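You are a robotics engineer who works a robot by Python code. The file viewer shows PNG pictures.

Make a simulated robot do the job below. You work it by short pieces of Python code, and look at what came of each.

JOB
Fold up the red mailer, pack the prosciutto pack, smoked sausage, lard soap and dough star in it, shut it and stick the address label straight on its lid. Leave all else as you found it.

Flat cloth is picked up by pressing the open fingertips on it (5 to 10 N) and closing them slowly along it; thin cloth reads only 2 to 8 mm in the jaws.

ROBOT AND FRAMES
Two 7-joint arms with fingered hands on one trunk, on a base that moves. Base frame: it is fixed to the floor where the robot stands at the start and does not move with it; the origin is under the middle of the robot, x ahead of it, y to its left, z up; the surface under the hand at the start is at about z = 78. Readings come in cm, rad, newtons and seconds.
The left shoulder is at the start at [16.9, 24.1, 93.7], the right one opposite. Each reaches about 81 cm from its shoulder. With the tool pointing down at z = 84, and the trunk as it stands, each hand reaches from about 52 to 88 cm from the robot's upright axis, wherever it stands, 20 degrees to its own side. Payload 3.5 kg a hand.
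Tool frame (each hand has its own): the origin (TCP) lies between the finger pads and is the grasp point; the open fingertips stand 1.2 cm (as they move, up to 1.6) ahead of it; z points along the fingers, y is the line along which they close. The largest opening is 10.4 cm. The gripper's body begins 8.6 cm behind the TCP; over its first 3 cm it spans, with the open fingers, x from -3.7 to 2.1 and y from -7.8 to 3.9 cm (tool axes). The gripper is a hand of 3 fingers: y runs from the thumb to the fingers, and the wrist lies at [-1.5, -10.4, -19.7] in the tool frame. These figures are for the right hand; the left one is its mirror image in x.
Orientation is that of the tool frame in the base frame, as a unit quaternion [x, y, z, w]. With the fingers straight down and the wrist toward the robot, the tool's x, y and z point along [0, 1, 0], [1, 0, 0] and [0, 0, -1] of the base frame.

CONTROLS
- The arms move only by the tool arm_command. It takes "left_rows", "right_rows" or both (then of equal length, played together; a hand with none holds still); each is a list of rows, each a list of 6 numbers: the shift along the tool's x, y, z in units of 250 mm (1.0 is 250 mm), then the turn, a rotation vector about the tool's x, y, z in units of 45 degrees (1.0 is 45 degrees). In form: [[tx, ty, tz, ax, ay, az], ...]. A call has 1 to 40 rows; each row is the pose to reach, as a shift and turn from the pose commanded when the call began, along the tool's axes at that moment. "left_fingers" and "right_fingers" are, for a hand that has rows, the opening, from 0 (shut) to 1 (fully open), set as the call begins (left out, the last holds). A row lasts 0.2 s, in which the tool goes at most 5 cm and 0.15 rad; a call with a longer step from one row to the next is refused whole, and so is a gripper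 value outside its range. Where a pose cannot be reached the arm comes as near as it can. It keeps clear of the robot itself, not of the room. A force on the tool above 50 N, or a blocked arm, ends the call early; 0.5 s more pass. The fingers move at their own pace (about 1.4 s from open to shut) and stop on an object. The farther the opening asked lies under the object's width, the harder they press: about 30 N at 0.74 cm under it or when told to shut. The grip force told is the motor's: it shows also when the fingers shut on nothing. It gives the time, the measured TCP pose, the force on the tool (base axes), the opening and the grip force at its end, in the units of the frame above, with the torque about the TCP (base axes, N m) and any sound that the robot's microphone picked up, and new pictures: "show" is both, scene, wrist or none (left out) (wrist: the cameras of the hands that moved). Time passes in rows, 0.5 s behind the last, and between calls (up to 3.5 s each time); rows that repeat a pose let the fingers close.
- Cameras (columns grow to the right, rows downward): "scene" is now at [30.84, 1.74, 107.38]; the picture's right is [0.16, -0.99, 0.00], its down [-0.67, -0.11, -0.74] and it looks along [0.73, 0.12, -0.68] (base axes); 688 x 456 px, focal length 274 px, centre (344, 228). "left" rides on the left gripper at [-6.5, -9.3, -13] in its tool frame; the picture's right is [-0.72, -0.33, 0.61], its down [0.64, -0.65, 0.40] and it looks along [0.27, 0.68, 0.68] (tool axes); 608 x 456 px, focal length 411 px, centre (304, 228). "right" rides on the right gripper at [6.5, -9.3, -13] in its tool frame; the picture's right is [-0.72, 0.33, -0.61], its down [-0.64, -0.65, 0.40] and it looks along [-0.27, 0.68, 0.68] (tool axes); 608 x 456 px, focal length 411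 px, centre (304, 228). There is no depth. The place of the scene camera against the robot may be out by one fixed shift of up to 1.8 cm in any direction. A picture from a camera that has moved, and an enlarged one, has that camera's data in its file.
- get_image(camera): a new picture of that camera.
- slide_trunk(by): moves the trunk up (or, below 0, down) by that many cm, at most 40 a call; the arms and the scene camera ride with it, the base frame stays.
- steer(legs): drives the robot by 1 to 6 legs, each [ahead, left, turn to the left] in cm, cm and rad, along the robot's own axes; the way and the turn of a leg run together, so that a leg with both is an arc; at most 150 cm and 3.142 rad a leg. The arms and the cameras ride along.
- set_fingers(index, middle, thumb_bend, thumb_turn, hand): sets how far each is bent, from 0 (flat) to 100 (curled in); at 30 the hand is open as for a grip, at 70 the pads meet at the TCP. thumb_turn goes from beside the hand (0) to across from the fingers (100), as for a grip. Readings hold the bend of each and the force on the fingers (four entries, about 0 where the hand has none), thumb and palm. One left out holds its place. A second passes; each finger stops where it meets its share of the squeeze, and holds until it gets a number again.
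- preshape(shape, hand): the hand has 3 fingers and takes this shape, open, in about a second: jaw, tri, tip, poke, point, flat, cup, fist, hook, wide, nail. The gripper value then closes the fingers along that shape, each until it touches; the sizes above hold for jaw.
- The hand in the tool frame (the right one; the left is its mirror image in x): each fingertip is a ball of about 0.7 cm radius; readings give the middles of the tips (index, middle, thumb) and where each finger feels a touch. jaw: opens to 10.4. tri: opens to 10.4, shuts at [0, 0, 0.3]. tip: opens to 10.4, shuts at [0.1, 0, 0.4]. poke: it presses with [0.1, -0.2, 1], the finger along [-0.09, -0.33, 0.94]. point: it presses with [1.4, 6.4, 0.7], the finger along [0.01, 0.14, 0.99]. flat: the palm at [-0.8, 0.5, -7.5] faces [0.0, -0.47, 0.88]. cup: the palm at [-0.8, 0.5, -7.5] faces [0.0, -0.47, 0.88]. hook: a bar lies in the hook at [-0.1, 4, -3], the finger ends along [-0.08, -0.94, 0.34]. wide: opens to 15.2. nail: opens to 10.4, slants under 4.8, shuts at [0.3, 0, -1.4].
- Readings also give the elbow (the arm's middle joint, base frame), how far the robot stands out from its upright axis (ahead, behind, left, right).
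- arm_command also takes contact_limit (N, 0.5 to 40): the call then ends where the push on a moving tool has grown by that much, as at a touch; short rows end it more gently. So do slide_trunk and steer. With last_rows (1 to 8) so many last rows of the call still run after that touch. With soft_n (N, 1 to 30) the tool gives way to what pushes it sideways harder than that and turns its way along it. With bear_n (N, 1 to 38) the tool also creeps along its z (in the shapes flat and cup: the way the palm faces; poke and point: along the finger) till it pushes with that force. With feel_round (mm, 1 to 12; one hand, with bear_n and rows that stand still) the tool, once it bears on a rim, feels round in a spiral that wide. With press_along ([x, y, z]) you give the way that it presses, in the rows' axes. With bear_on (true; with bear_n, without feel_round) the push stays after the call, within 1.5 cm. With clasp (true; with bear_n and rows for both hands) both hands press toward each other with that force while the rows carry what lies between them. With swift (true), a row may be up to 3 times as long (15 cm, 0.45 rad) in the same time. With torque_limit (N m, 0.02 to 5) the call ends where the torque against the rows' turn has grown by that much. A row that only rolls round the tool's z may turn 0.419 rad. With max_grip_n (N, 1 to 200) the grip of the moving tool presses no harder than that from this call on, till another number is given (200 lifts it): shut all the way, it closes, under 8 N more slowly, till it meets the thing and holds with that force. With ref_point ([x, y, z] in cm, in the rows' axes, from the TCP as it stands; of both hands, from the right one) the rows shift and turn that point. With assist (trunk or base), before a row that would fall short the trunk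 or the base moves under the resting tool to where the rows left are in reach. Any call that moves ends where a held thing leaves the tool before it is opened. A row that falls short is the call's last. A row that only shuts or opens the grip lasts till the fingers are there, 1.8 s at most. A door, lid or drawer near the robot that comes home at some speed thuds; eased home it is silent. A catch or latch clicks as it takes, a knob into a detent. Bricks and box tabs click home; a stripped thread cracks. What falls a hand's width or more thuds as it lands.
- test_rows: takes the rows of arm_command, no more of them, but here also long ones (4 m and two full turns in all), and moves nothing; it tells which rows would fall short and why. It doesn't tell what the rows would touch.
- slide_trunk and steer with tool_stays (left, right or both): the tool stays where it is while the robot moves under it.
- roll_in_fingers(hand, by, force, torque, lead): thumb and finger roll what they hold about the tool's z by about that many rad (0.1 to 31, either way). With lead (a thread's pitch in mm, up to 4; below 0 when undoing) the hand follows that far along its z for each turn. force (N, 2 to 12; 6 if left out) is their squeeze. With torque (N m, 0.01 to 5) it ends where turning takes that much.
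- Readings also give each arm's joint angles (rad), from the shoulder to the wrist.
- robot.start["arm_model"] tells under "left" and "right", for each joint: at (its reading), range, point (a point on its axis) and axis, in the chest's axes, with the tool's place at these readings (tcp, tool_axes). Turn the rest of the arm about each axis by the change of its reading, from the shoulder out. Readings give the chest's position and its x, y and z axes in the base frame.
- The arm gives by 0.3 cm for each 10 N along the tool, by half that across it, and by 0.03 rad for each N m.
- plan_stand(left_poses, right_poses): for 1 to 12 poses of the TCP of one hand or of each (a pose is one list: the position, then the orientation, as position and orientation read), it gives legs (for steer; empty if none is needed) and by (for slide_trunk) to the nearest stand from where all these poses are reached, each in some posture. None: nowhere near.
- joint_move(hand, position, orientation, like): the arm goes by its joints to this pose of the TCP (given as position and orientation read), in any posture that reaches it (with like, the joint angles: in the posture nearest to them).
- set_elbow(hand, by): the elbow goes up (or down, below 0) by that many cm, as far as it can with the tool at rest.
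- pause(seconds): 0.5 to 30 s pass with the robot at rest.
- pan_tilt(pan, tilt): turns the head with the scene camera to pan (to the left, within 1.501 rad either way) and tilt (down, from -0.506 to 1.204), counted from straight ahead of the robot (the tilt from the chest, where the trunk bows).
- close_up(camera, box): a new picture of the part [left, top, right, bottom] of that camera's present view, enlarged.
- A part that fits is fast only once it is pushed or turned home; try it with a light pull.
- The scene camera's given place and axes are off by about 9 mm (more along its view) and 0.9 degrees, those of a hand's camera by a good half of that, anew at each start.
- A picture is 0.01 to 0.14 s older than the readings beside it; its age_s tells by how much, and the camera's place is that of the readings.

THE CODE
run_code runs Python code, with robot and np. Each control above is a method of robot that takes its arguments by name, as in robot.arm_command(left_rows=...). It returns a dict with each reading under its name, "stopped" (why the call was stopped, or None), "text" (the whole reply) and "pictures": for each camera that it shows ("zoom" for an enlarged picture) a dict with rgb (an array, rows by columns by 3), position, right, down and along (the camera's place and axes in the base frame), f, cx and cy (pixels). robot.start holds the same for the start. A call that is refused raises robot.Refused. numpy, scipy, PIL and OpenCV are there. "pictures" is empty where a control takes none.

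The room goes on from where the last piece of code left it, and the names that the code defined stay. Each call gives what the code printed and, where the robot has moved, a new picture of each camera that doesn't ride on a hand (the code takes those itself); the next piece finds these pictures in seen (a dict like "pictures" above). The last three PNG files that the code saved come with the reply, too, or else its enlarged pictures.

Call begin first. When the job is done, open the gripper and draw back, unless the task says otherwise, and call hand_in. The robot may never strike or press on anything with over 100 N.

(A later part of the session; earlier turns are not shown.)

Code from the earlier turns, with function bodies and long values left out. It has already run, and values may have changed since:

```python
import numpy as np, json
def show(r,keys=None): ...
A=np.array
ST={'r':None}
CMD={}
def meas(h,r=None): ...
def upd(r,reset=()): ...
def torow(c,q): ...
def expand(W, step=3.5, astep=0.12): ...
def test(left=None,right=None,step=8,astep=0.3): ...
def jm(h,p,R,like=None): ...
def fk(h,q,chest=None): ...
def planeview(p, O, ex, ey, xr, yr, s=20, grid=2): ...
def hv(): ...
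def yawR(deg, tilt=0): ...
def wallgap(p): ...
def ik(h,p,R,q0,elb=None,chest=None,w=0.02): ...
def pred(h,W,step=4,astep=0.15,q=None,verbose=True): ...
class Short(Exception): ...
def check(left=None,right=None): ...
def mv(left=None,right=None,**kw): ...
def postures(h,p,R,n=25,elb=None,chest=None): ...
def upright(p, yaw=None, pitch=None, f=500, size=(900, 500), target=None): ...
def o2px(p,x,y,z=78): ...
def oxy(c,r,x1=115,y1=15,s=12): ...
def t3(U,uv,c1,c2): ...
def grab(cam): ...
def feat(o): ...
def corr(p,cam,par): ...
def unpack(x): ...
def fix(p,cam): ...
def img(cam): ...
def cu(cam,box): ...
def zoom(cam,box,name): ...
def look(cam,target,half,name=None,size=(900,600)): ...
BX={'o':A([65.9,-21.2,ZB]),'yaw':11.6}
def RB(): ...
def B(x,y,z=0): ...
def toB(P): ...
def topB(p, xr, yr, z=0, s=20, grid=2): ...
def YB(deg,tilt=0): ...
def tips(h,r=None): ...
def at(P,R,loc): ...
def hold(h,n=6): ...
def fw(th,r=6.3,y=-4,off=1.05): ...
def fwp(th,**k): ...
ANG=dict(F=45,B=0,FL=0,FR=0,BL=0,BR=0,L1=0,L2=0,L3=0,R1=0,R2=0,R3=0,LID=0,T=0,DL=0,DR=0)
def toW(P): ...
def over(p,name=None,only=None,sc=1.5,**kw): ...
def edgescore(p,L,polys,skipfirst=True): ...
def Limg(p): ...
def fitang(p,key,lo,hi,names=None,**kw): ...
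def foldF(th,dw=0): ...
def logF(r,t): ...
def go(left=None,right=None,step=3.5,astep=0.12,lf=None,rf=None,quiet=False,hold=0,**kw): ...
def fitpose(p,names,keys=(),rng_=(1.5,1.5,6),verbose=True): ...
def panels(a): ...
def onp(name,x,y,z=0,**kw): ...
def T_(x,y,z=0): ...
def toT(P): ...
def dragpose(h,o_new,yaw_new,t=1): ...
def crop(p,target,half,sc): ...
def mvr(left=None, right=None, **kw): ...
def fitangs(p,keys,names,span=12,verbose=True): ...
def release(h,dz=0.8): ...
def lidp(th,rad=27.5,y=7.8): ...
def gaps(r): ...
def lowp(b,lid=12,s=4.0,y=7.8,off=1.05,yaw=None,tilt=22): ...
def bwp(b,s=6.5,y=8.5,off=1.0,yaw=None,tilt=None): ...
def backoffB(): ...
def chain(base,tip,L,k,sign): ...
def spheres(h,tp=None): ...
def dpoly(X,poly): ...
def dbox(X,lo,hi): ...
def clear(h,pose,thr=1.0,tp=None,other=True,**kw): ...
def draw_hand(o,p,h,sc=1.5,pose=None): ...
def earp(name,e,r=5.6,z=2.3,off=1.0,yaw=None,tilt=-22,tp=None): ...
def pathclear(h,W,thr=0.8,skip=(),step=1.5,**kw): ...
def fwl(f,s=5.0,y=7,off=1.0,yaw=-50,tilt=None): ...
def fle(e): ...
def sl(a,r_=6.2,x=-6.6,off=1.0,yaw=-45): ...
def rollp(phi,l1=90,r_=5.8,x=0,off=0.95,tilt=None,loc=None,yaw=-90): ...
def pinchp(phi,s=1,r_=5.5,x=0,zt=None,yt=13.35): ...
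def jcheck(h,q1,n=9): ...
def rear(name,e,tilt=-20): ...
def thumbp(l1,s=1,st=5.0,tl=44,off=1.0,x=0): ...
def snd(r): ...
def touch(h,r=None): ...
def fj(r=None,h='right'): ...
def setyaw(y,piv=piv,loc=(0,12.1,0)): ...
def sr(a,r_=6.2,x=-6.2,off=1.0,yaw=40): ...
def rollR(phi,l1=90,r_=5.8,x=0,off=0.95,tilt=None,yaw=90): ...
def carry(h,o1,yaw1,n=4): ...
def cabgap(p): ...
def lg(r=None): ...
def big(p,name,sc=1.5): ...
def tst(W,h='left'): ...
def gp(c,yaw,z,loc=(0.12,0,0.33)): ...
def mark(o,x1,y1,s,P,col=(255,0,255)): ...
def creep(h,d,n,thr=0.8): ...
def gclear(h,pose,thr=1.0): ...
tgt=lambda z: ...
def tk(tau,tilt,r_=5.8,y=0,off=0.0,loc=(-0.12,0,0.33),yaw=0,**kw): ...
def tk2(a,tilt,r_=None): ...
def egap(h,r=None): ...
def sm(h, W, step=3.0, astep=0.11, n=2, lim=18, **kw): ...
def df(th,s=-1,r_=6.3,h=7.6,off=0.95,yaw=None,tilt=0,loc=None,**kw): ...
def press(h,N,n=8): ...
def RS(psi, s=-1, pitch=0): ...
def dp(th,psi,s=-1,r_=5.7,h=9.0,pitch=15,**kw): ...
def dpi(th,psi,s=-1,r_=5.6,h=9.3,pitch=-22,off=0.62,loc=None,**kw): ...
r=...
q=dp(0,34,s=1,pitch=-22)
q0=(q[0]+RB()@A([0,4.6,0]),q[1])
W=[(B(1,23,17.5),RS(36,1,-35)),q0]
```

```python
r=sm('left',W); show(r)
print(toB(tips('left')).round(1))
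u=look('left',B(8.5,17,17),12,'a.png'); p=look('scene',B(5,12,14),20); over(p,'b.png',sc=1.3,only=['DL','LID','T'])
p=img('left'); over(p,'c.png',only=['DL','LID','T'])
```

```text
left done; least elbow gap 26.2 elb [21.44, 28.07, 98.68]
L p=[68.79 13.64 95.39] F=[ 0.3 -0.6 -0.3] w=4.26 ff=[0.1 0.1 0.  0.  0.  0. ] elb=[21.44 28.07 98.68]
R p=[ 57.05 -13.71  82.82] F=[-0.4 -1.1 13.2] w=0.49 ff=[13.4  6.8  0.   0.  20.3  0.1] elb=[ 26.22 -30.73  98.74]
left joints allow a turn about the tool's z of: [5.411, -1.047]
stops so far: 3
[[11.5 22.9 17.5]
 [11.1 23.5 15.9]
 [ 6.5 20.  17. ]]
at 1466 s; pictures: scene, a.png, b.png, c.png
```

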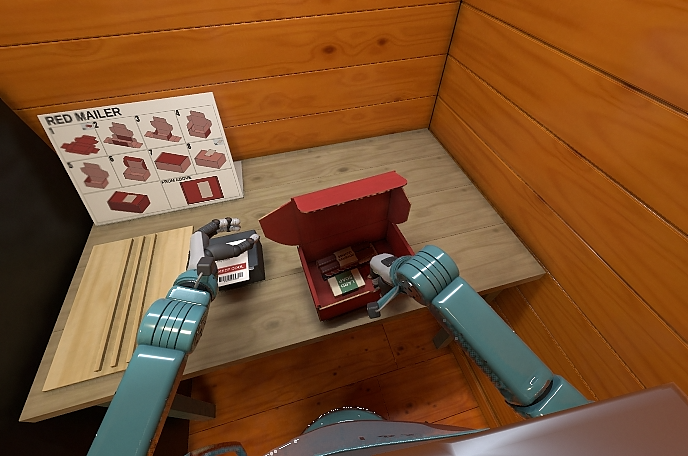

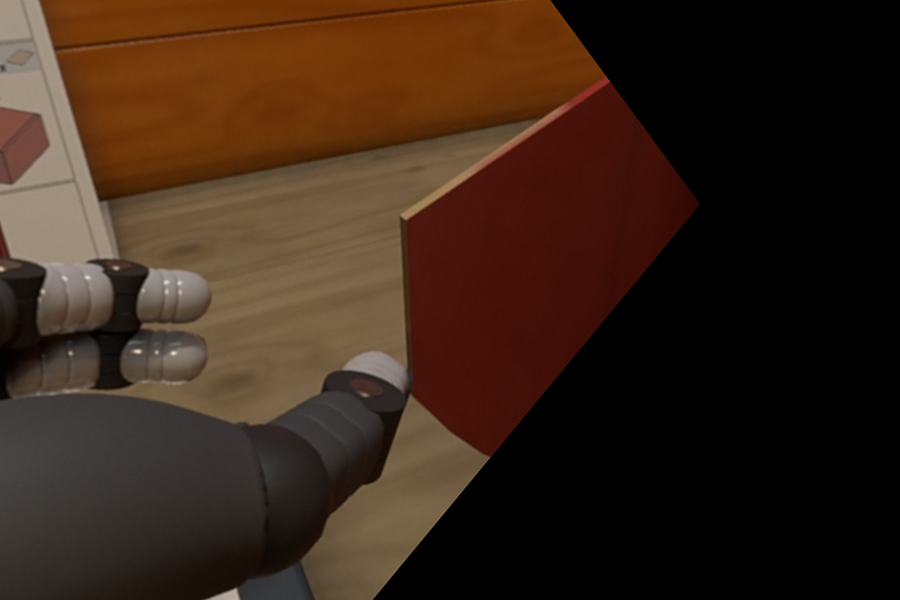

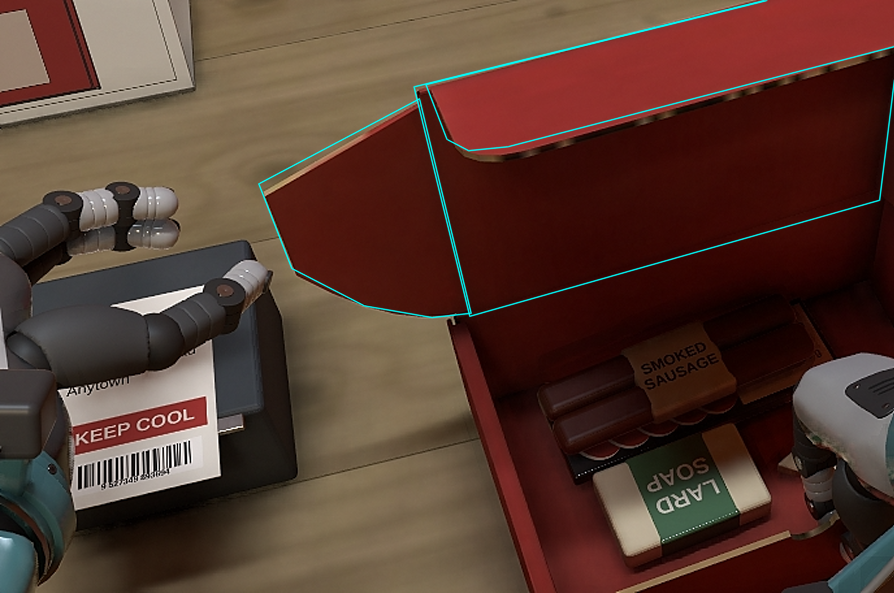

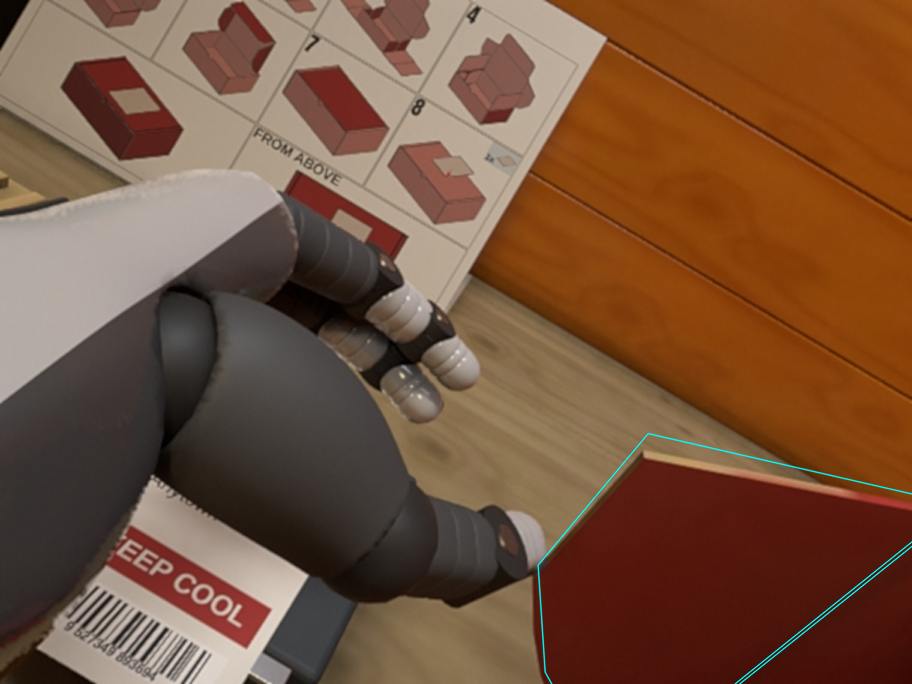

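```python
W=[dp(0,30,s=1,r_=6.6,pitch=-22),dp(0,22,s=1,r_=5.4,pitch=-22)]
print(pathclear('left',W,thr=1.5))
r=mvr(left=W,step=1.2,contact_limit=6)
if not r['stopped']:
    r=mvr(left=CMD['left'],lf=0,max_grip_n=15,hold=6)
    print(touch('left'))
look('scene',B(5,12,14),16,'a.png')
```

```text
{'DL': 'thumb3 1.3'}
L p=[69.61  8.88 95.51] F=[-0.9 -0.1  0.3] w=4.26 ff=[0.1 0.  0.  0.  0.  0. ] elb=[25.68 31.   99.52]
R p=[ 57.06 -13.7   82.81] F=[-1.4 -1.6 13.3] w=0.49 ff=[13.3  6.7  0.1  0.  20.6  0. ] elb=[ 26.   -30.85  99.13]
left joints allow a turn about the tool's z of: [5.411, -2.618]
stops so far: 3
L p=[69.69  8.77 95.51] F=[ 0.6 -2.1  1.7] w=0.11 ff=[ 6.8  5.6  0.1  0.  12.6  0. ] elb=[25.72 30.92 99.53]
R p=[ 57.06 -13.7   82.81] F=[-0.9 -2.  12.2] w=0.49 ff=[13.2  6.6  0.1  0.  20.5  0.1] elb=[ 26.   -30.85  99.13]
left joints allow a turn about the tool's z of: [5.411, -2.618]
stops so far: 3
[[8.78, 16.6, 17.62], [8.63, 17.05, 15.97], [8.5, 16.37, 17.07]]
at 1471 s; pictures: scene, a.png
```

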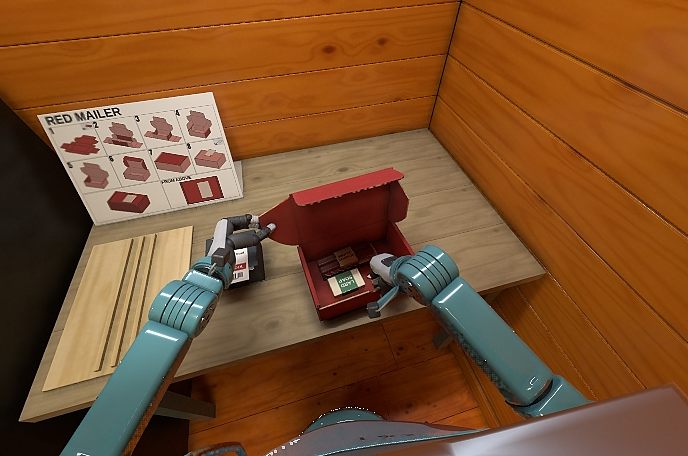

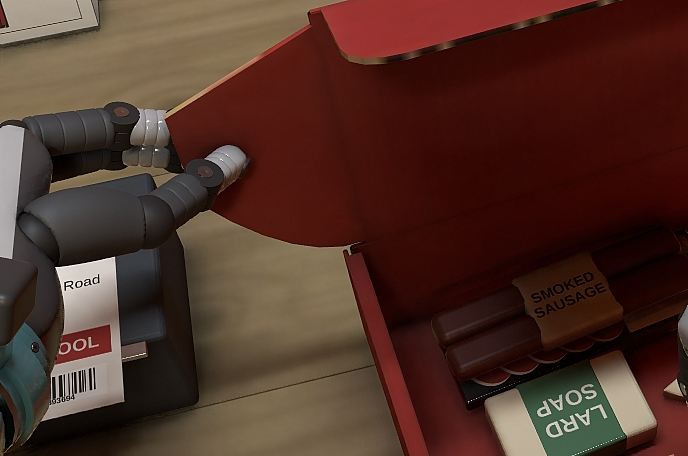

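```python
for th,psi in [(12,32),(24,40),(36,45),(48,48)]:
    r=mvr(left=dp(th,psi,s=1,r_=5.4,pitch=-22),step=1.0,astep=0.08,quiet=True)
    print(th,(RB().T@A(r['left_force'])).round(1),r['left_width'],r['left_finger forces'],touch('left'),'R',r['right_force'],r['left_elbow'])
    if np.linalg.norm(r['left_force'])>14: break
p=look('scene',B(5,10,14),18,'a.png')
```

```text
12 [-0.2 -1.   0. ] 0.05 [5.4, 7.2, 0.0, 0.0, 12.5, 0.0] [[7.64, 16.61, 17.63], [7.39, 17.07, 16.02], [7.28, 16.35, 17.02]] R [-1.4, -2.1, 12.9] [22.32, 25.31, 98.5]
24 [ 0.4  1.8 -0.4] 0.07 [6.2, 8.2, 0.0, 0.0, 13.1, 0.0] [[6.59, 16.2, 17.66], [6.27, 16.67, 16.09], [6.34, 16.03, 17.07]] R [-1.4, -1.8, 12.4] [24.06, 28.77, 98.74]
36 [ 0.8  2.8 -2.2] 0.08 [5.8, 8.6, 0.0, 0.0, 12.0, 0.0] [[5.8, 15.72, 17.88], [5.45, 16.11, 16.29], [5.55, 15.59, 17.29]] R [-0.8, -2.0, 14.2] [23.71, 26.85, 98.44]
48 [ 0.8  1.6 -1.4] 0.06 [6.2, 8.1, 0.1, 0.1, 11.9, 0.0] [[5.0, 14.79, 18.05], [4.42, 15.35, 16.31], [4.66, 14.7, 17.43]] R [-1.6, -2.2, 12.0] [24.06, 25.88, 98.28]
at 1476 s; pictures: scene, a.png
```

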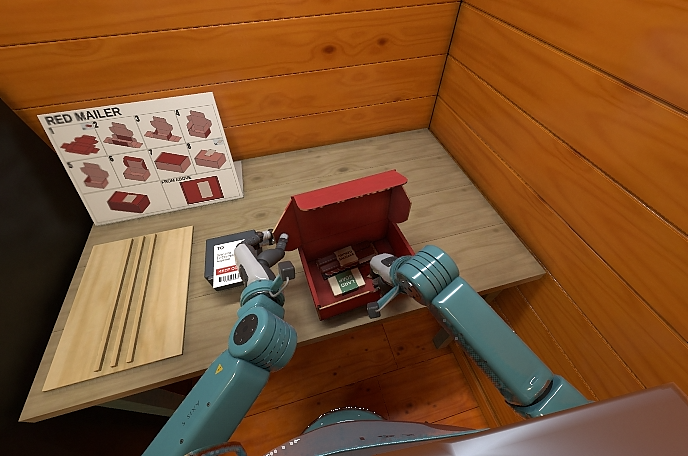

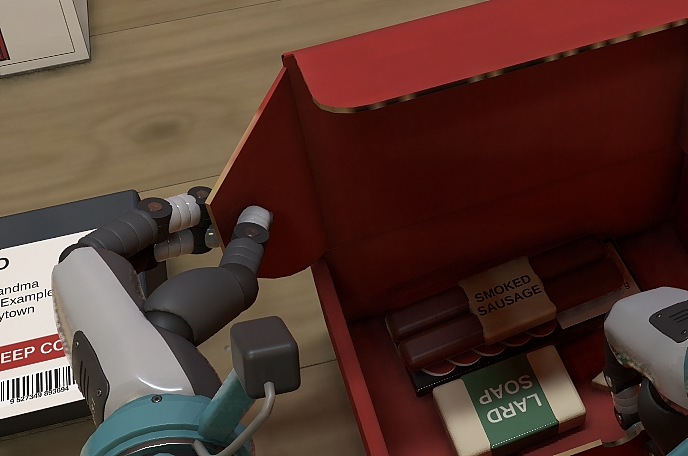

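```python
for th,psi in [(60,50),(72,53),(84,56)]:
    q=dp(th,psi,s=1,r_=5.4,pitch=-22); c=clear('left',q,1.5,DL=th); c.pop('DL',None)
    r=mvr(left=q,step=1.0,astep=0.08,quiet=True)
    print(th,c,(RB().T@A(r['left_force'])).round(1),r['left_width'],r['left_finger forces'],touch('left'),'R',r['right_force'],r['left_elbow'])
    if np.linalg.norm(r['left_force'])>14: break
p=look('scene',B(5,10,14),18,'a.png')
```

```text
60 {} [ 1.5  2.5 -2.3] 0.06 [7.4, 7.4, 0.1, 0.0, 12.2, 0.1] [[4.54, 13.84, 18.03], [3.77, 14.32, 16.29], [3.98, 13.84, 17.43]] R [-0.5, -2.3, 12.9] [23.71, 24.54, 98.34]
72 {} [ 1.1  2.1 -1.2] 0.12 [7.8, 9.4, 0.0, 0.0, 13.7, 0.0] [[4.03, 12.93, 18.12], [3.82, 13.0, 16.63], [3.42, 12.88, 17.6]] R [-1.5, -1.9, 13.1] [23.45, 22.36, 98.24]
84 {} [ 0.8  3.4 -1.1] 0.1 [10.1, 8.0, 0.0, 0.0, 13.9, 0.1] [[4.0, 11.93, 18.12], [3.8, 11.98, 16.61], [3.09, 11.83, 17.66]] R [1.5, -1.8, 11.4] [23.84, 20.7, 98.3]
at 1478 s; pictures: scene, a.png
```

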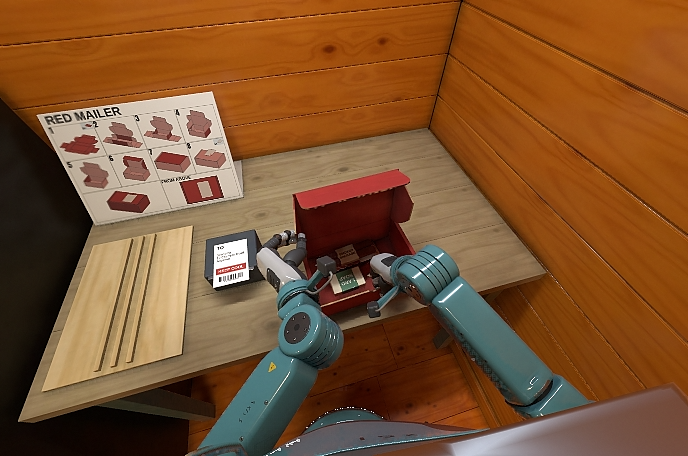

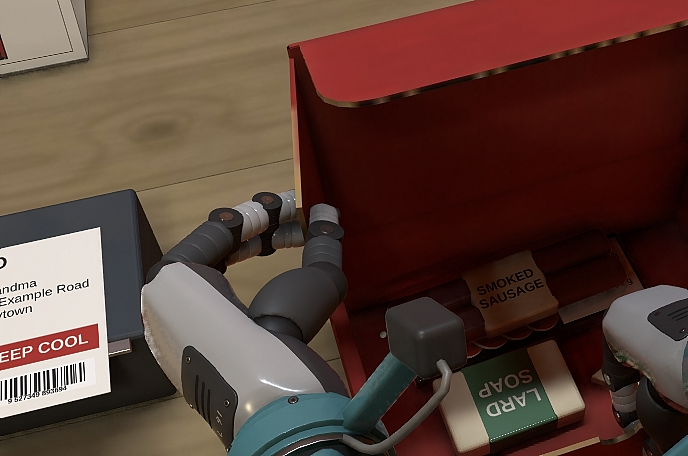

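```python
r=robot.set_fingers(thumb_bend=48,hand='left'); upd(r); show(r)
print(r['left_fingertips'],r['left_bend'],touch('left'))
FIL=A(r['left_fingertips'][0]); print(toB(tips('left')).round(2))
for th in (84,95,105,115,128):
    q=dpi(th,52,s=1,loc=FIL); print(th,toB(q[0]).round(1),toB(q[0]+q[1]@FIL).round(1),clear('left',q,1.5,DL=th))
p=look('scene',B(5,10,14),18,'a.png')
```

```text
L p=[65.33  3.02 95.91] F=[ 0.6  0.1 -1.1] w=2.95 ff=[0.9 0.6 0.1 0.  0.  0.1] elb=[23.84 20.7  98.3 ]
R p=[ 57.18 -13.67  82.75] F=[ 3.3 -1.  11.6] w=0.5 ff=[15.6  7.2  0.1  0.1 19.   0. ] elb=[ 26.12 -30.93  98.97]
stops so far: 3
[[-0.74, 0.78, 0.4], [1.01, 0.39, 0.3], [0.24, -3.75, 0.29]] [70.0, 71.0, 58.0, 100.0] [[4.07, 11.62, 18.05], [3.36, 11.74, 16.54], None]
[[ 4.3  12.33 18.15]
 [ 3.47 12.43 16.56]
 [ 1.36  8.85 17.28]]
84 [ 2.3 12.2 17.2] [ 3.3 12.5 17.7] {'DL': 'index3 -0.0'}
95 [ 2.1 11.2 17.2] [ 3.1 11.4 17.7] {'DL': 'index3 -0.0'}
105 [ 2.2 10.2 17.2] [ 3.2 10.4 17.7] {'DL': 'index3 -0.0'}
115 [ 2.4  9.2 17.2] [ 3.4  9.4 17.7] {'DL': 'index3 -0.0', 'other': 'wrist-camera 3.0'}
128 [ 2.9  8.  17.1] [ 3.9  8.3 17.7] {'DL': 'index3 -0.0', 'other': 'wrist-camera 1.8'}
at 1480 s; pictures: scene, a.png
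```

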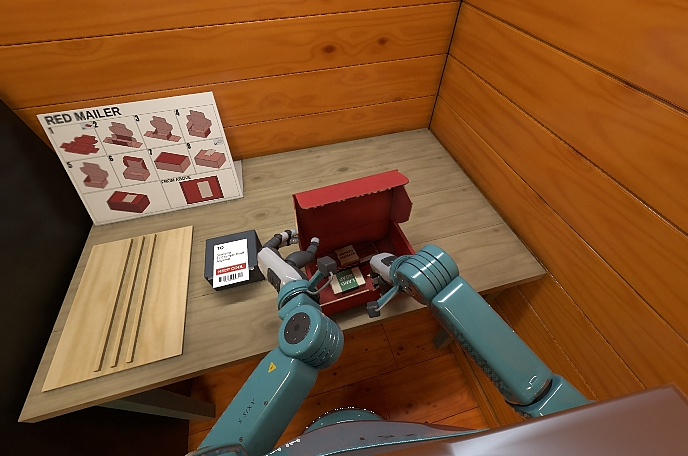

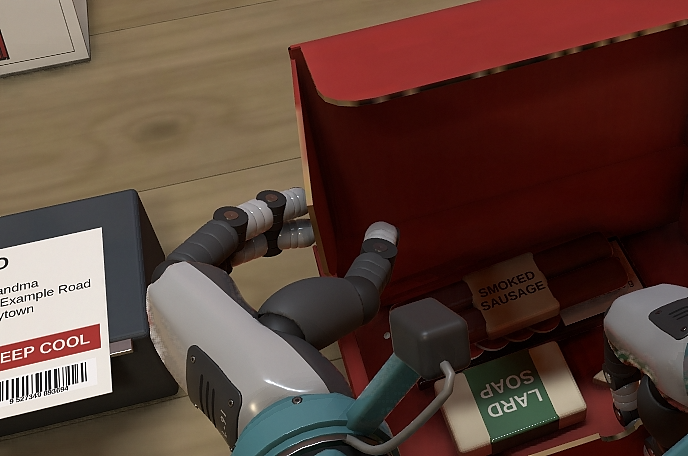

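```python
for th,psi in [(88,53),(97,51),(106,50),(115,49),(122,48),(128,47)]:
    q=dpi(th,psi,s=1,loc=FIL); c=clear('left',q,2.5,DL=th); c.pop('DL',None)
    r=mvr(left=q,step=1.0,astep=0.08,quiet=True)
    print(th,c,(RB().T@A(r['left_force'])).round(1),r['left_finger forces'],touch('left'),'R',r['right_force'],r['left_elbow'])
    if np.linalg.norm(r['left_force'])>10: break
p=look('scene',B(5,8,14),18,'a.png'); over(p,'b.png',sc=1.3,only=['DL','LID','T'],DL=125)
```

```text
88 {} [-0.1  0.7  0.1] [1.0, 0.3, 0.0, 0.1, 0.0, 0.0] [[3.11, 11.58, 17.75], [2.39, 11.79, 16.2], None] R [3.8, -1.2, 12.0] [23.2, 21.99, 98.27]
97 {} [-0.1  1.7  0.3] [2.0, 0.0, 0.0, 0.0, 0.0, 0.1] [[3.32, 10.94, 17.76], None, None] R [3.7, -1.3, 11.5] [23.22, 21.82, 98.16]
106 {} [-0.2  2.5  0.6] [1.9, 0.0, 0.1, 0.1, 0.0, 0.1] [[3.44, 9.89, 17.76], None, None] R [3.0, -0.5, 11.6] [23.38, 21.15, 98.14]
115 {'other': 'wrist-camera 3.9'} [-1.3  2.4  1.1] [2.3, 0.1, 0.0, 0.0, 0.0, 0.1] [[4.19, 9.41, 17.7], None, None] R [3.7, -0.8, 10.8] [24.15, 21.13, 98.26]
122 {'other': 'wrist-camera 3.6'} [0.2 1.9 0.6] [1.9, 0.0, 0.1, 0.1, 0.0, 0.0] [[4.69, 8.67, 17.87], None, None] R [3.7, -0.4, 11.8] [24.57, 20.78, 98.23]
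128 {'other': 'wrist-camera 3.4'} [-1.1  0.9  0. ] [2.3, 0.0, 0.0, 0.0, 0.1, 0.1] [[5.21, 8.11, 17.85], None, None] R [2.4, -0.4, 11.5] [24.89, 20.72, 98.4]
at 1484 s; pictures: scene, a.png, b.png
```

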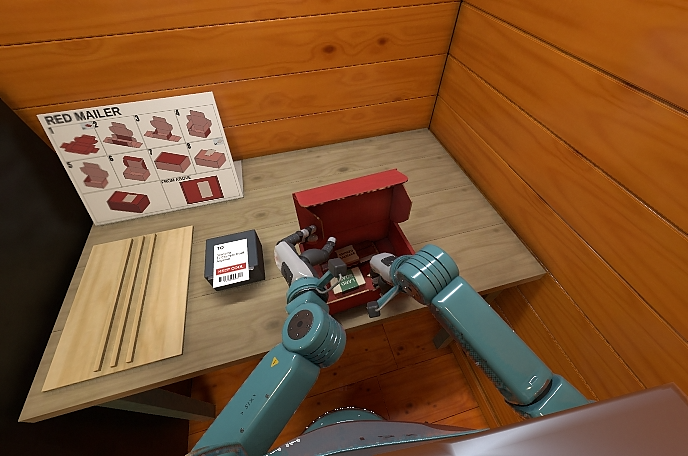

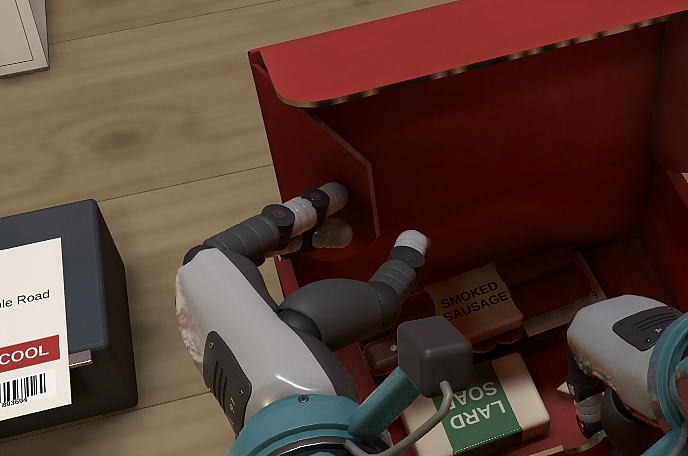

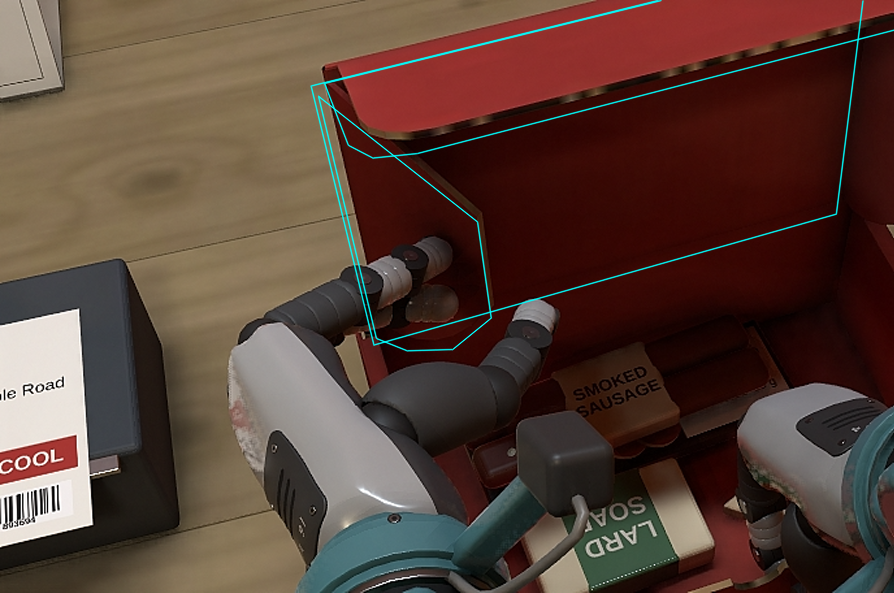

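```python
r=mvr(left=CMD['left'],hold=2,quiet=True)
for th,psi in [(115,49),(100,50),(88,52),(76,50),(66,48)]:
    q=dpi(th,psi,s=1,loc=FIL)
    r=mvr(left=q,step=1.2,astep=0.08,quiet=True)
    print(th,(RB().T@A(r['left_force'])).round(1),r['left_finger forces'],touch('left'))
p=look('scene',B(5,2,14),22,'a.png')
ANG['DL']=85
fitangs(p,['LID','T'],['LID','T']); fitangs(p,['DL'],['DL']); fitangs(p,['DR'],['DR'])
over(p,'b.png',sc=1.3,only=['DL','LID','T','DR']); look('left',B(4,11,17),10,'c.png')
```

```text
115 [-0.5  1.2 -1.2] [0.8, 0.0, 0.0, 0.0, 0.0, 0.0] [[3.98, 9.12, 17.73], None, None]
100 [-0.1 -0.5 -0.5] [0.2, 0.0, 0.1, 0.0, 0.0, 0.1] []
88 [-1.3  1.2  0.3] [0.1, 0.1, 0.0, 0.0, 0.0, 0.0] []
76 [ 0.2  0.6 -0.6] [0.0, 0.1, 0.0, 0.1, 0.0, 0.0] []
66 [-0.3 -0.3 -0.7] [0.1, 0.1, 0.0, 0.1, 0.0, 0.0] []
{'LID': 8.9, 'T': 82.2} score 0.19
{'DL': 88.8} score 0.31
{'DR': 72.0} score 0.11
at 1489 s; pictures: scene, a.png, b.png, c.png
```

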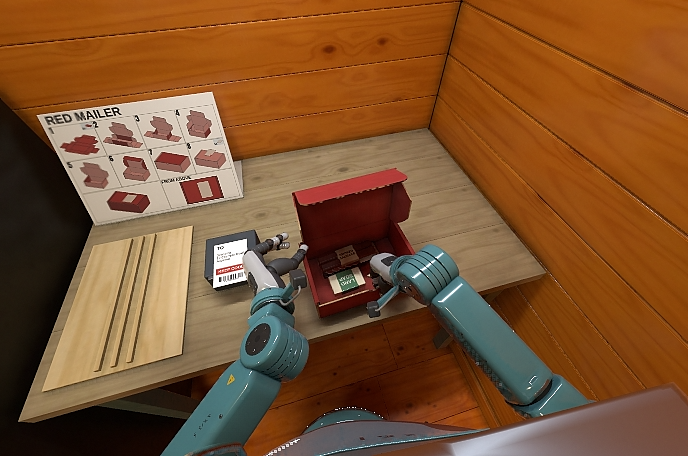

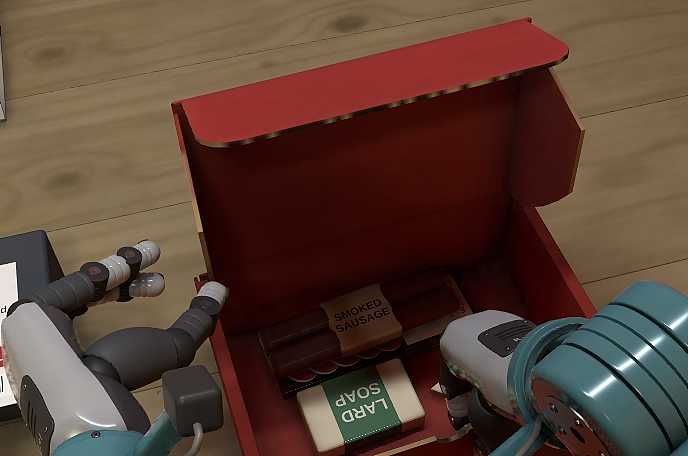

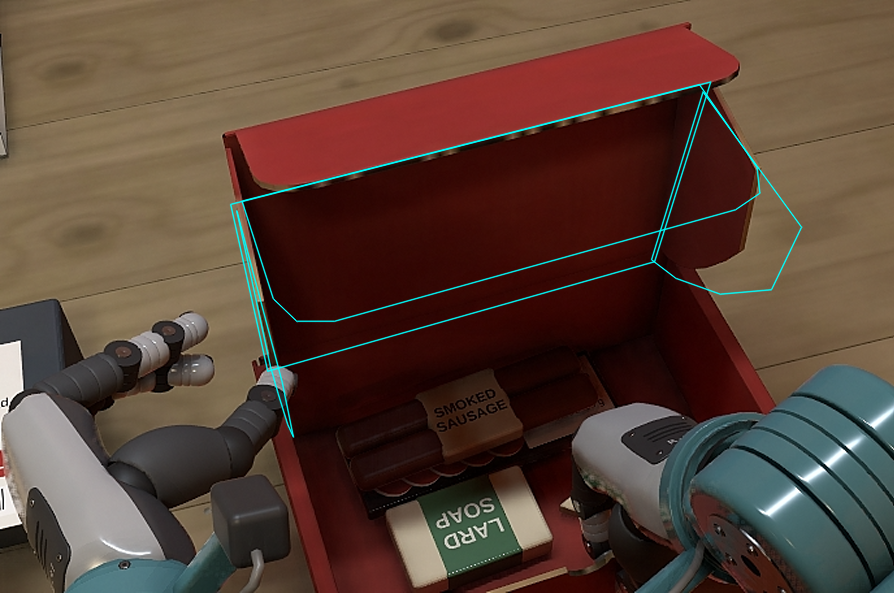

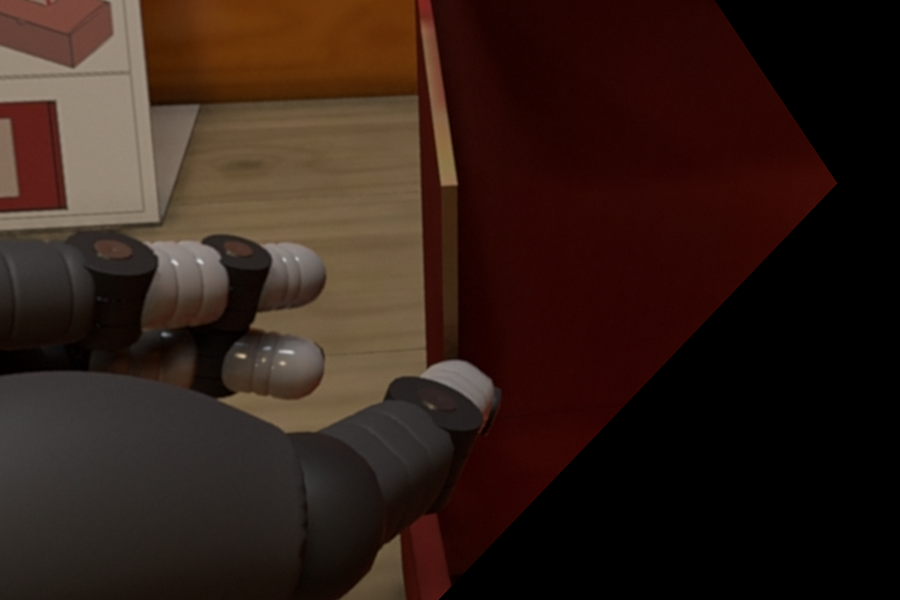

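```python
ANG.update(LID=-4.5,T=72.5,DR=85.5,DL=89)
p0,R0=CMD['left']
r=mvr(left=[(p0+RB()@A([-2.5,0.8,0]),R0),(p0+RB()@A([-5,5,0]),R0)],quiet=True)
p=look('scene',B(5,0,14),20,'a.png')
fitangs(p,['LID','T'],['LID','T'],span=3); fitangs(p,['DL'],['DL'],span=4); fitangs(p,['DR'],['DR'],span=4)
over(p,'b.png',sc=1.3); show(r)
```

```text
resync left 0.59 0.009
{'LID': -7.0, 'T': 75.9} score 0.28
{'DL': 90.9} score 0.32
{'DR': 79.1} score 0.27
L p=[58.81  9.35 95.61] F=[0.7 0.2 0.7] w=3.12 ff=[0.  0.1 0.  0.  0.  0.1] elb=[17.38 30.05 99.38]
R p=[ 57.16 -13.7   82.74] F=[ 2.1 -1.  12.5] w=0.48 ff=[15.1  7.5  0.   0.  19.9  0.1] elb=[ 26.12 -30.93  98.97]
left joints allow a turn about the tool's z of: [5.934, -1.047]
stops so far: 3
at 1490 s; pictures: scene, a.png, b.png
```

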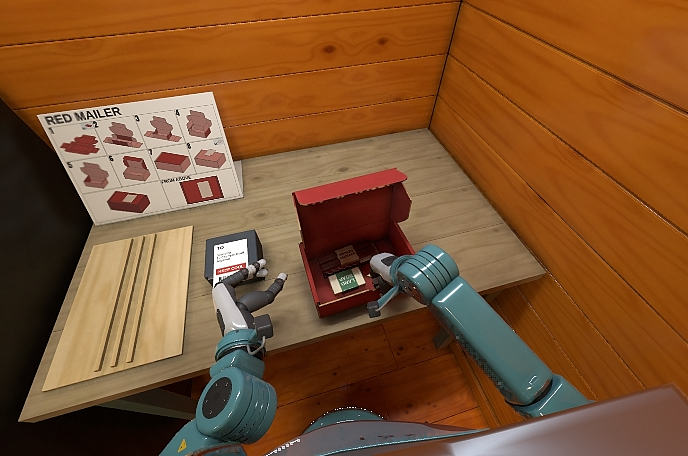

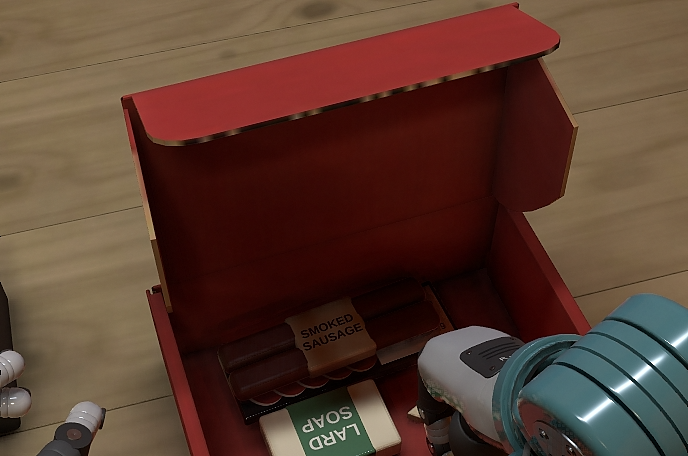

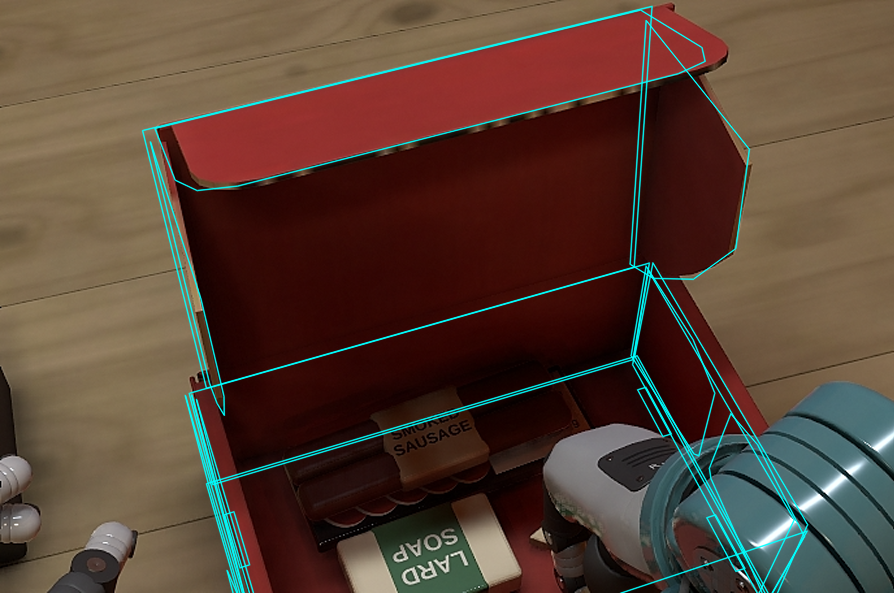

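```python
p0,R0=CMD['right']
m=meas('right')
r=mvr(right=(m[0]+[0,0,0.05],R0),hold=1,quiet=True); print(r['right_force'])
r=mvr(right=CMD['right'],rf=0.33,hold=4,quiet=True); show(r)
CMD['right']=meas('right'); p0,R0=CMD['right']
r=mvr(right=[(p0+[0,0,7.5],R0),(B(-14,-10,14),YB(0,-8))],quiet=True); show(r)
p=look('scene',B(2,0,10),24,'a.png')
ANG.update(LID=-4.5,T=72.5,DR=85.5,DL=89)
print(list(panels(ANG)))
fitpose(p,['F','B','L2','R2','LID','T'],keys=('LID','T'),rng_=(0.6,0.6,3))
fitangs(p,['DL'],['DL'],span=4); fitangs(p,['DR'],['DR'],span=4)
over(p,'b.png',sc=1.5)
```

```text
[-2.0, -3.1, 6.0]
L p=[58.95  9.3  95.58] F=[-0.5  0.  -0.8] w=3.12 ff=[0.1 0.  0.1 0.1 0.1 0. ] elb=[17.45 29.71 99.31]
R p=[ 57.22 -13.62  82.8 ] F=[ 0.1 -0.4  0.2] w=3.36 ff=[0.1 0.  0.1 0.1 0.  0. ] elb=[ 26.39 -30.74  98.74]
right joints allow a turn about the tool's z of: [0.524, -3.84]
stops so far: 3
L p=[58.85  9.27 95.55] F=[-0.5  0.4 -0.5] w=3.12 ff=[0.  0.  0.  0.1 0.  0.1] elb=[17.45 29.71 99.31]
R p=[ 52.41 -21.91  92.23] F=[-0.2  0.4 -0.2] w=3.36 ff=[0.  0.  0.  0.2 0.1 0. ] elb=[ 23.22 -36.53 100.71]
right joints allow a turn about the tool's z of: [0.873, -4.189]
stops so far: 3
['base', 'F', 'B', 'LID', 'T', 'FL', 'slotL1', 'BL', 'slotL2', 'L1', 'L3', 'DL', 'FR', 'slotR1', 'BR', 'slotR2', 'R1', 'R3', 'DR']
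Traceback (most recent call last):
  File "code236", line 10, in <module>
    fitpose(p,['F','B','L2','R2','LID','T'],keys=('LID','T'),rng_=(0.6,0.6,3))
    ~~~~~~~^^^^^^^^^^^^^^^^^^^^^^^^^^^^^^^^^^^^^^^^^^^^^^^^^^^^^^^^^^^^^^^^^^^
  File "code37", line 44, in fitpose
    x=np.r_[dx,dy,dw,np.zeros(len(keys))]; best.append((f(x,Lb),tuple(x)))
                                                        ~^^^^^^
  File "code37", line 39, in f
    return -edgescore(p,L_,[P[n] for n in names])
                            ~^^^
KeyError: 'L2'
at 1495 s; pictures: scene, a.png
```

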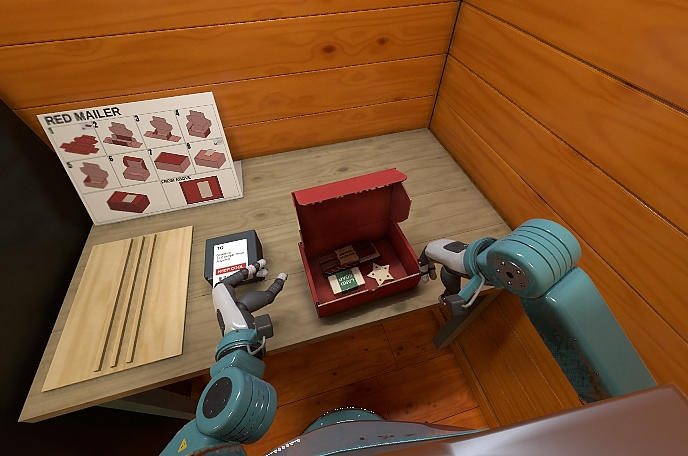

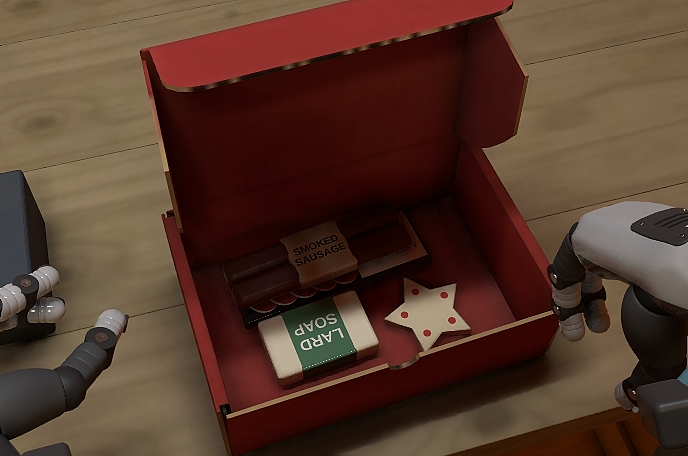

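```python
BX['o']=A([64.5,-9.6,78.3]); BX['yaw']=9.5
print(egap('right'),egap('left'))
p=look('scene',B(2,0,10),28,'a.png')
fitpose(p,['F','L1','R1','L3','R3','LID','T'],keys=('LID','T'),rng_=(0.5,0.5,2))
fitangs(p,['DL'],['DL'],span=4); fitangs(p,['DR'],['DR'],span=4)
over(p,'b.png',sc=1.6)
```

```text
26.707175212152936 26.7136629275766
fit [64.76 -9.6  78.3 ] 9.3 {'LID': np.float64(-5.3), 'T': np.float64(75.3)} score 0.35
{'DL': 86.7} score 0.49
{'DR': 84.2} score 0.35
at 1495 s; pictures: a.png, b.png
```

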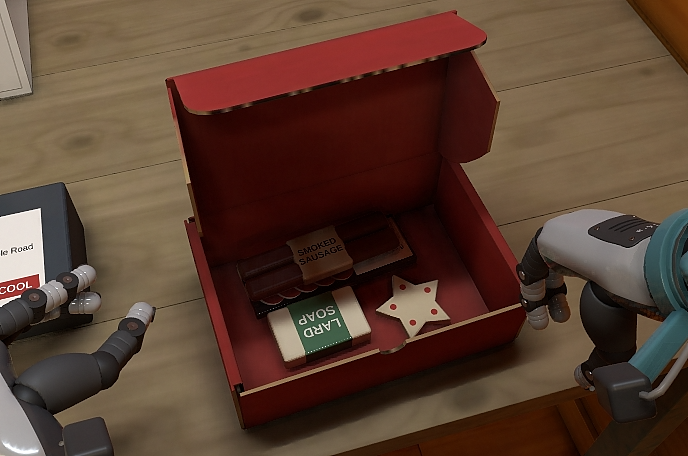

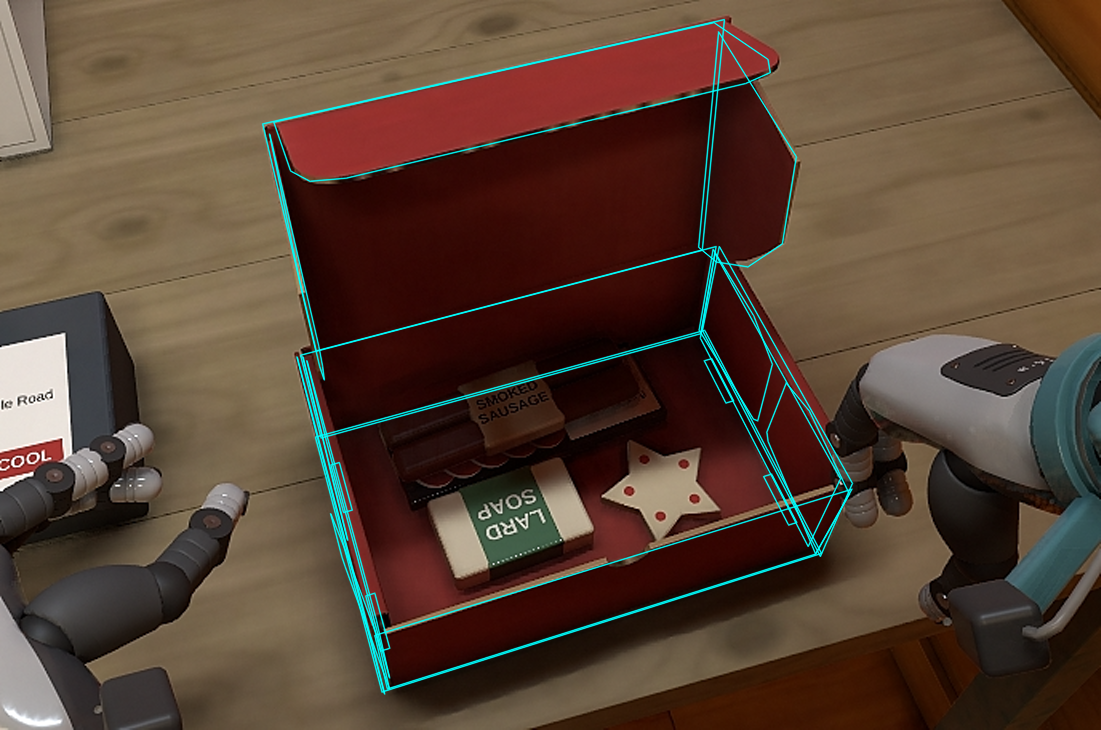

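```python
def LIDa(phi): return 180-ANG['B']-phi
def lp(phi,a,tilt,y=-2,loc=(0.57,5.85,0.32),yaw=0,off=0.7):
    return at(onp('LID',31.4-a,y,-0.3-off,LID=LIDa(phi)),YB(yaw,tilt),loc)
print('front wall top inner',toB(onp('F',-16.0,5,0)).round(2),'outer',toB(onp('F',-16.0,5,-0.3)).round(2))
for phi,tau in [(31,100),(28,100),(28,104),(22,99),(15,96),(0,85)]:
    print(phi,tau,'tip outer',toB(onp('T',38.9,0,-0.3,LID=LIDa(phi),T=tau)).round(2),'crease',toB(onp('LID',31.4,0,-0.3,LID=LIDa(phi))).round(2))
TPo=[[0.57,5.85,0.32],[-1.08,5.89,0.38],[-0.01,-5.88,0.26]]
for phi,a,tilt in [(96.8,2.2,-12),(85,2.2,-10),(70,2.4,-4),(55,2.8,5),(45,3.2,12),(36,3.5,18)]:
    q=lp(phi,a,tilt); print(phi,toB(q[0]).round(1),clear('right',q,2.5,tp=TPo,LID=LIDa(phi))); tst([q],'right')
print(ST['r']['chest position'])
```

```text
front wall top inner [-8.24  5.    7.94] outer [-8.54  5.    7.93]
31 100 tip outer [-7.83 -0.    8.98] crease [-4.92  0.   16.06]
28 100 tip outer [-7.85  0.    8.14] crease [-5.32 -0.   15.36]
28 104 tip outer [-7.35 -0.    7.99] crease [-5.32 -0.   15.36]
22 99 tip outer [-7.9  0.   6.5] crease [-6.02 -0.   13.92]
15 96 tip outer [-7.99  0.    4.62] crease [-6.63  0.   12.15]
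0 85 tip outer [-7.99  0.    0.59] crease [-7.19  0.    8.2 ]
96.8 [ 4.9 -2.6 22.5] {'LID': 'index3 0.1', 'T': 'index2 0.2'}
True  q [ 0.7   0.09 -0.38  1.76  0.21 -1.89  0.33] elb [ 45. -25. 106.] cab 85 75
85 [ 2.1 -2.6 22.5] {'LID': 'index3 0.1', 'T': 'index2 0.6'}
True  q [ 0.62  0.11 -0.38  1.92  0.19 -1.92  0.34] elb [ 43. -26. 104.] cab 85 76
70 [-1.3 -2.6 21.2] {'LID': 'index3 0.1', 'T': 'index2 1.0'}
True  q [ 0.44  0.15 -0.4   2.13  0.12 -1.86  0.36] elb [ 38. -28. 102.] cab 86 76
55 [-4.2 -2.6 18.6] {'LID': 'index3 0.1', 'T': 'index2 1.3'}
True  q [ 0.18  0.21 -0.42  2.3  -0.01 -1.62  0.37] elb [ 31. -30.  99.] cab 87 76
45 [-5.6 -2.6 16.3] {'LID': 'index3 0.1', 'T': 'thumb3 1.3'}
True  q [-0.01  0.23 -0.42  2.34 -0.13 -1.36  0.38] elb [ 25. -31.  99.] cab 87 76
36 [-6.6 -2.6 14.2] {'LID': 'middle3 0.1', 'T': 'thumb3 1.2'}
True  q [-0.18  0.23 -0.4   2.32 -0.24 -1.1   0.4 ] elb [ 20. -31.  99.] cab 87 76
[21.51, -0.85, 128.67]
at 1495 s; pictures: scene
```

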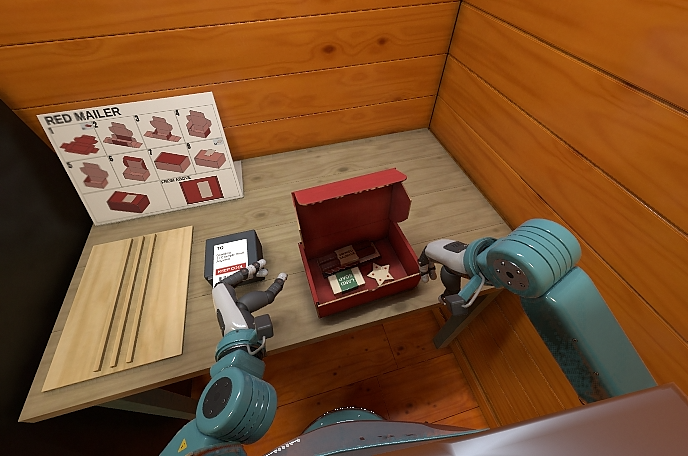

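```python
print([j['range'] for j in robot.start['arm_model']['right']['joints']] if isinstance(robot.start['arm_model']['right'],dict) and 'joints' in robot.start['arm_model']['right'] else robot.start['arm_model']['right'])
r=robot.slide_trunk(by=7,tool_stays='both'); upd(r,['left','right']); show(r); print(r['chest position'],egap('right'),egap('left'))
q1=lp(96.8,2.2,-12,off=2.0); q0=(q1[0]+[0,0,7.5],q1[1])
W=[(B(-12,-7,22),YB(0,-8)),(B(-8,-4,30.5),YB(0,-10)),q0,q1]
print(pathclear('right',W,thr=2.5,tp=TPo)); 
for i in range(4): tst(W[:i+1],'right')
```

```text
{'at': [2.61764, 0.21328, -1.12294, 1.51687, 1.51198, -2.0101, 1.28334], 'range': [[-1.15192, 2.96706], [-0.40143, 2.56563], [-2.56563, 2.56563], [0.03491, 2.51327], [-2.86234, 2.86234], [-2.00713, 2.00713], [-3.00197, 3.00197]], 'point': [[2.0, -17.35, 0.0], [2.0, -24.05, 0.0], [6.42, -25.97, 7.66], [15.94, -27.9, 26.62], [15.14, -20.91, 32.79], [10.35, -4.48, 40.87], [15.2, -4.48, 38.27]], 'axis': [[0.0, -1.0, 0.0], [0.8659, 0.0, -0.5002], [0.4889, -0.2116, 0.8463], [-0.8263, -0.4233, 0.3715], [-0.2528, 0.8682, 0.4269], [0.4538, -0.2833, 0.8449], [0.8809, -0.0006, -0.4734]], 'slides': [False, False, False, False, False, False, False], 'tcp': [28.09, -2.98, 27.33], 'tool_axes': [[0.0004, 1.0, -0.0004], [0.9082, -0.0002, 0.4186], [0.4186, -0.0006, -0.9082]]}
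L p=[58.82  9.13 95.45] F=[-0.1 -0.3  0.2] w=3.12 ff=[0.  0.1 0.  0.  0.  0. ] elb=[ 17.38  29.04 106.05]
R p=[ 52.46 -21.79  92.21] F=[-0.2  0.   0.4] w=3.36 ff=[0.  0.  0.1 0.  0.  0. ] elb=[ 20.5  -36.36 107.48]
stops so far: 3
[20.39, -1.06, 135.47] 27.221413002788914 27.37066154022652
{'T': 'thumb2 1.0', 'LID': 'index3 1.2'}
True  q [ 0.03  0.31 -0.28  2.36  0.17 -1.76  0.33] elb [ 26. -33. 106.] cab 90 81
True  q [ 0.56  0.47 -0.57  2.3   0.51 -2.    0.75] elb [ 40. -36. 113.] cab 95 77
True  q [ 0.86  0.27 -0.64  1.64  0.49 -1.76  0.55] elb [ 47. -30. 117.] cab 90 75
True  q [ 0.74  0.28 -0.68  1.56  0.42 -1.56  0.54] elb [ 45. -31. 114.] cab 90 75
at 1497 s; pictures: scene
```

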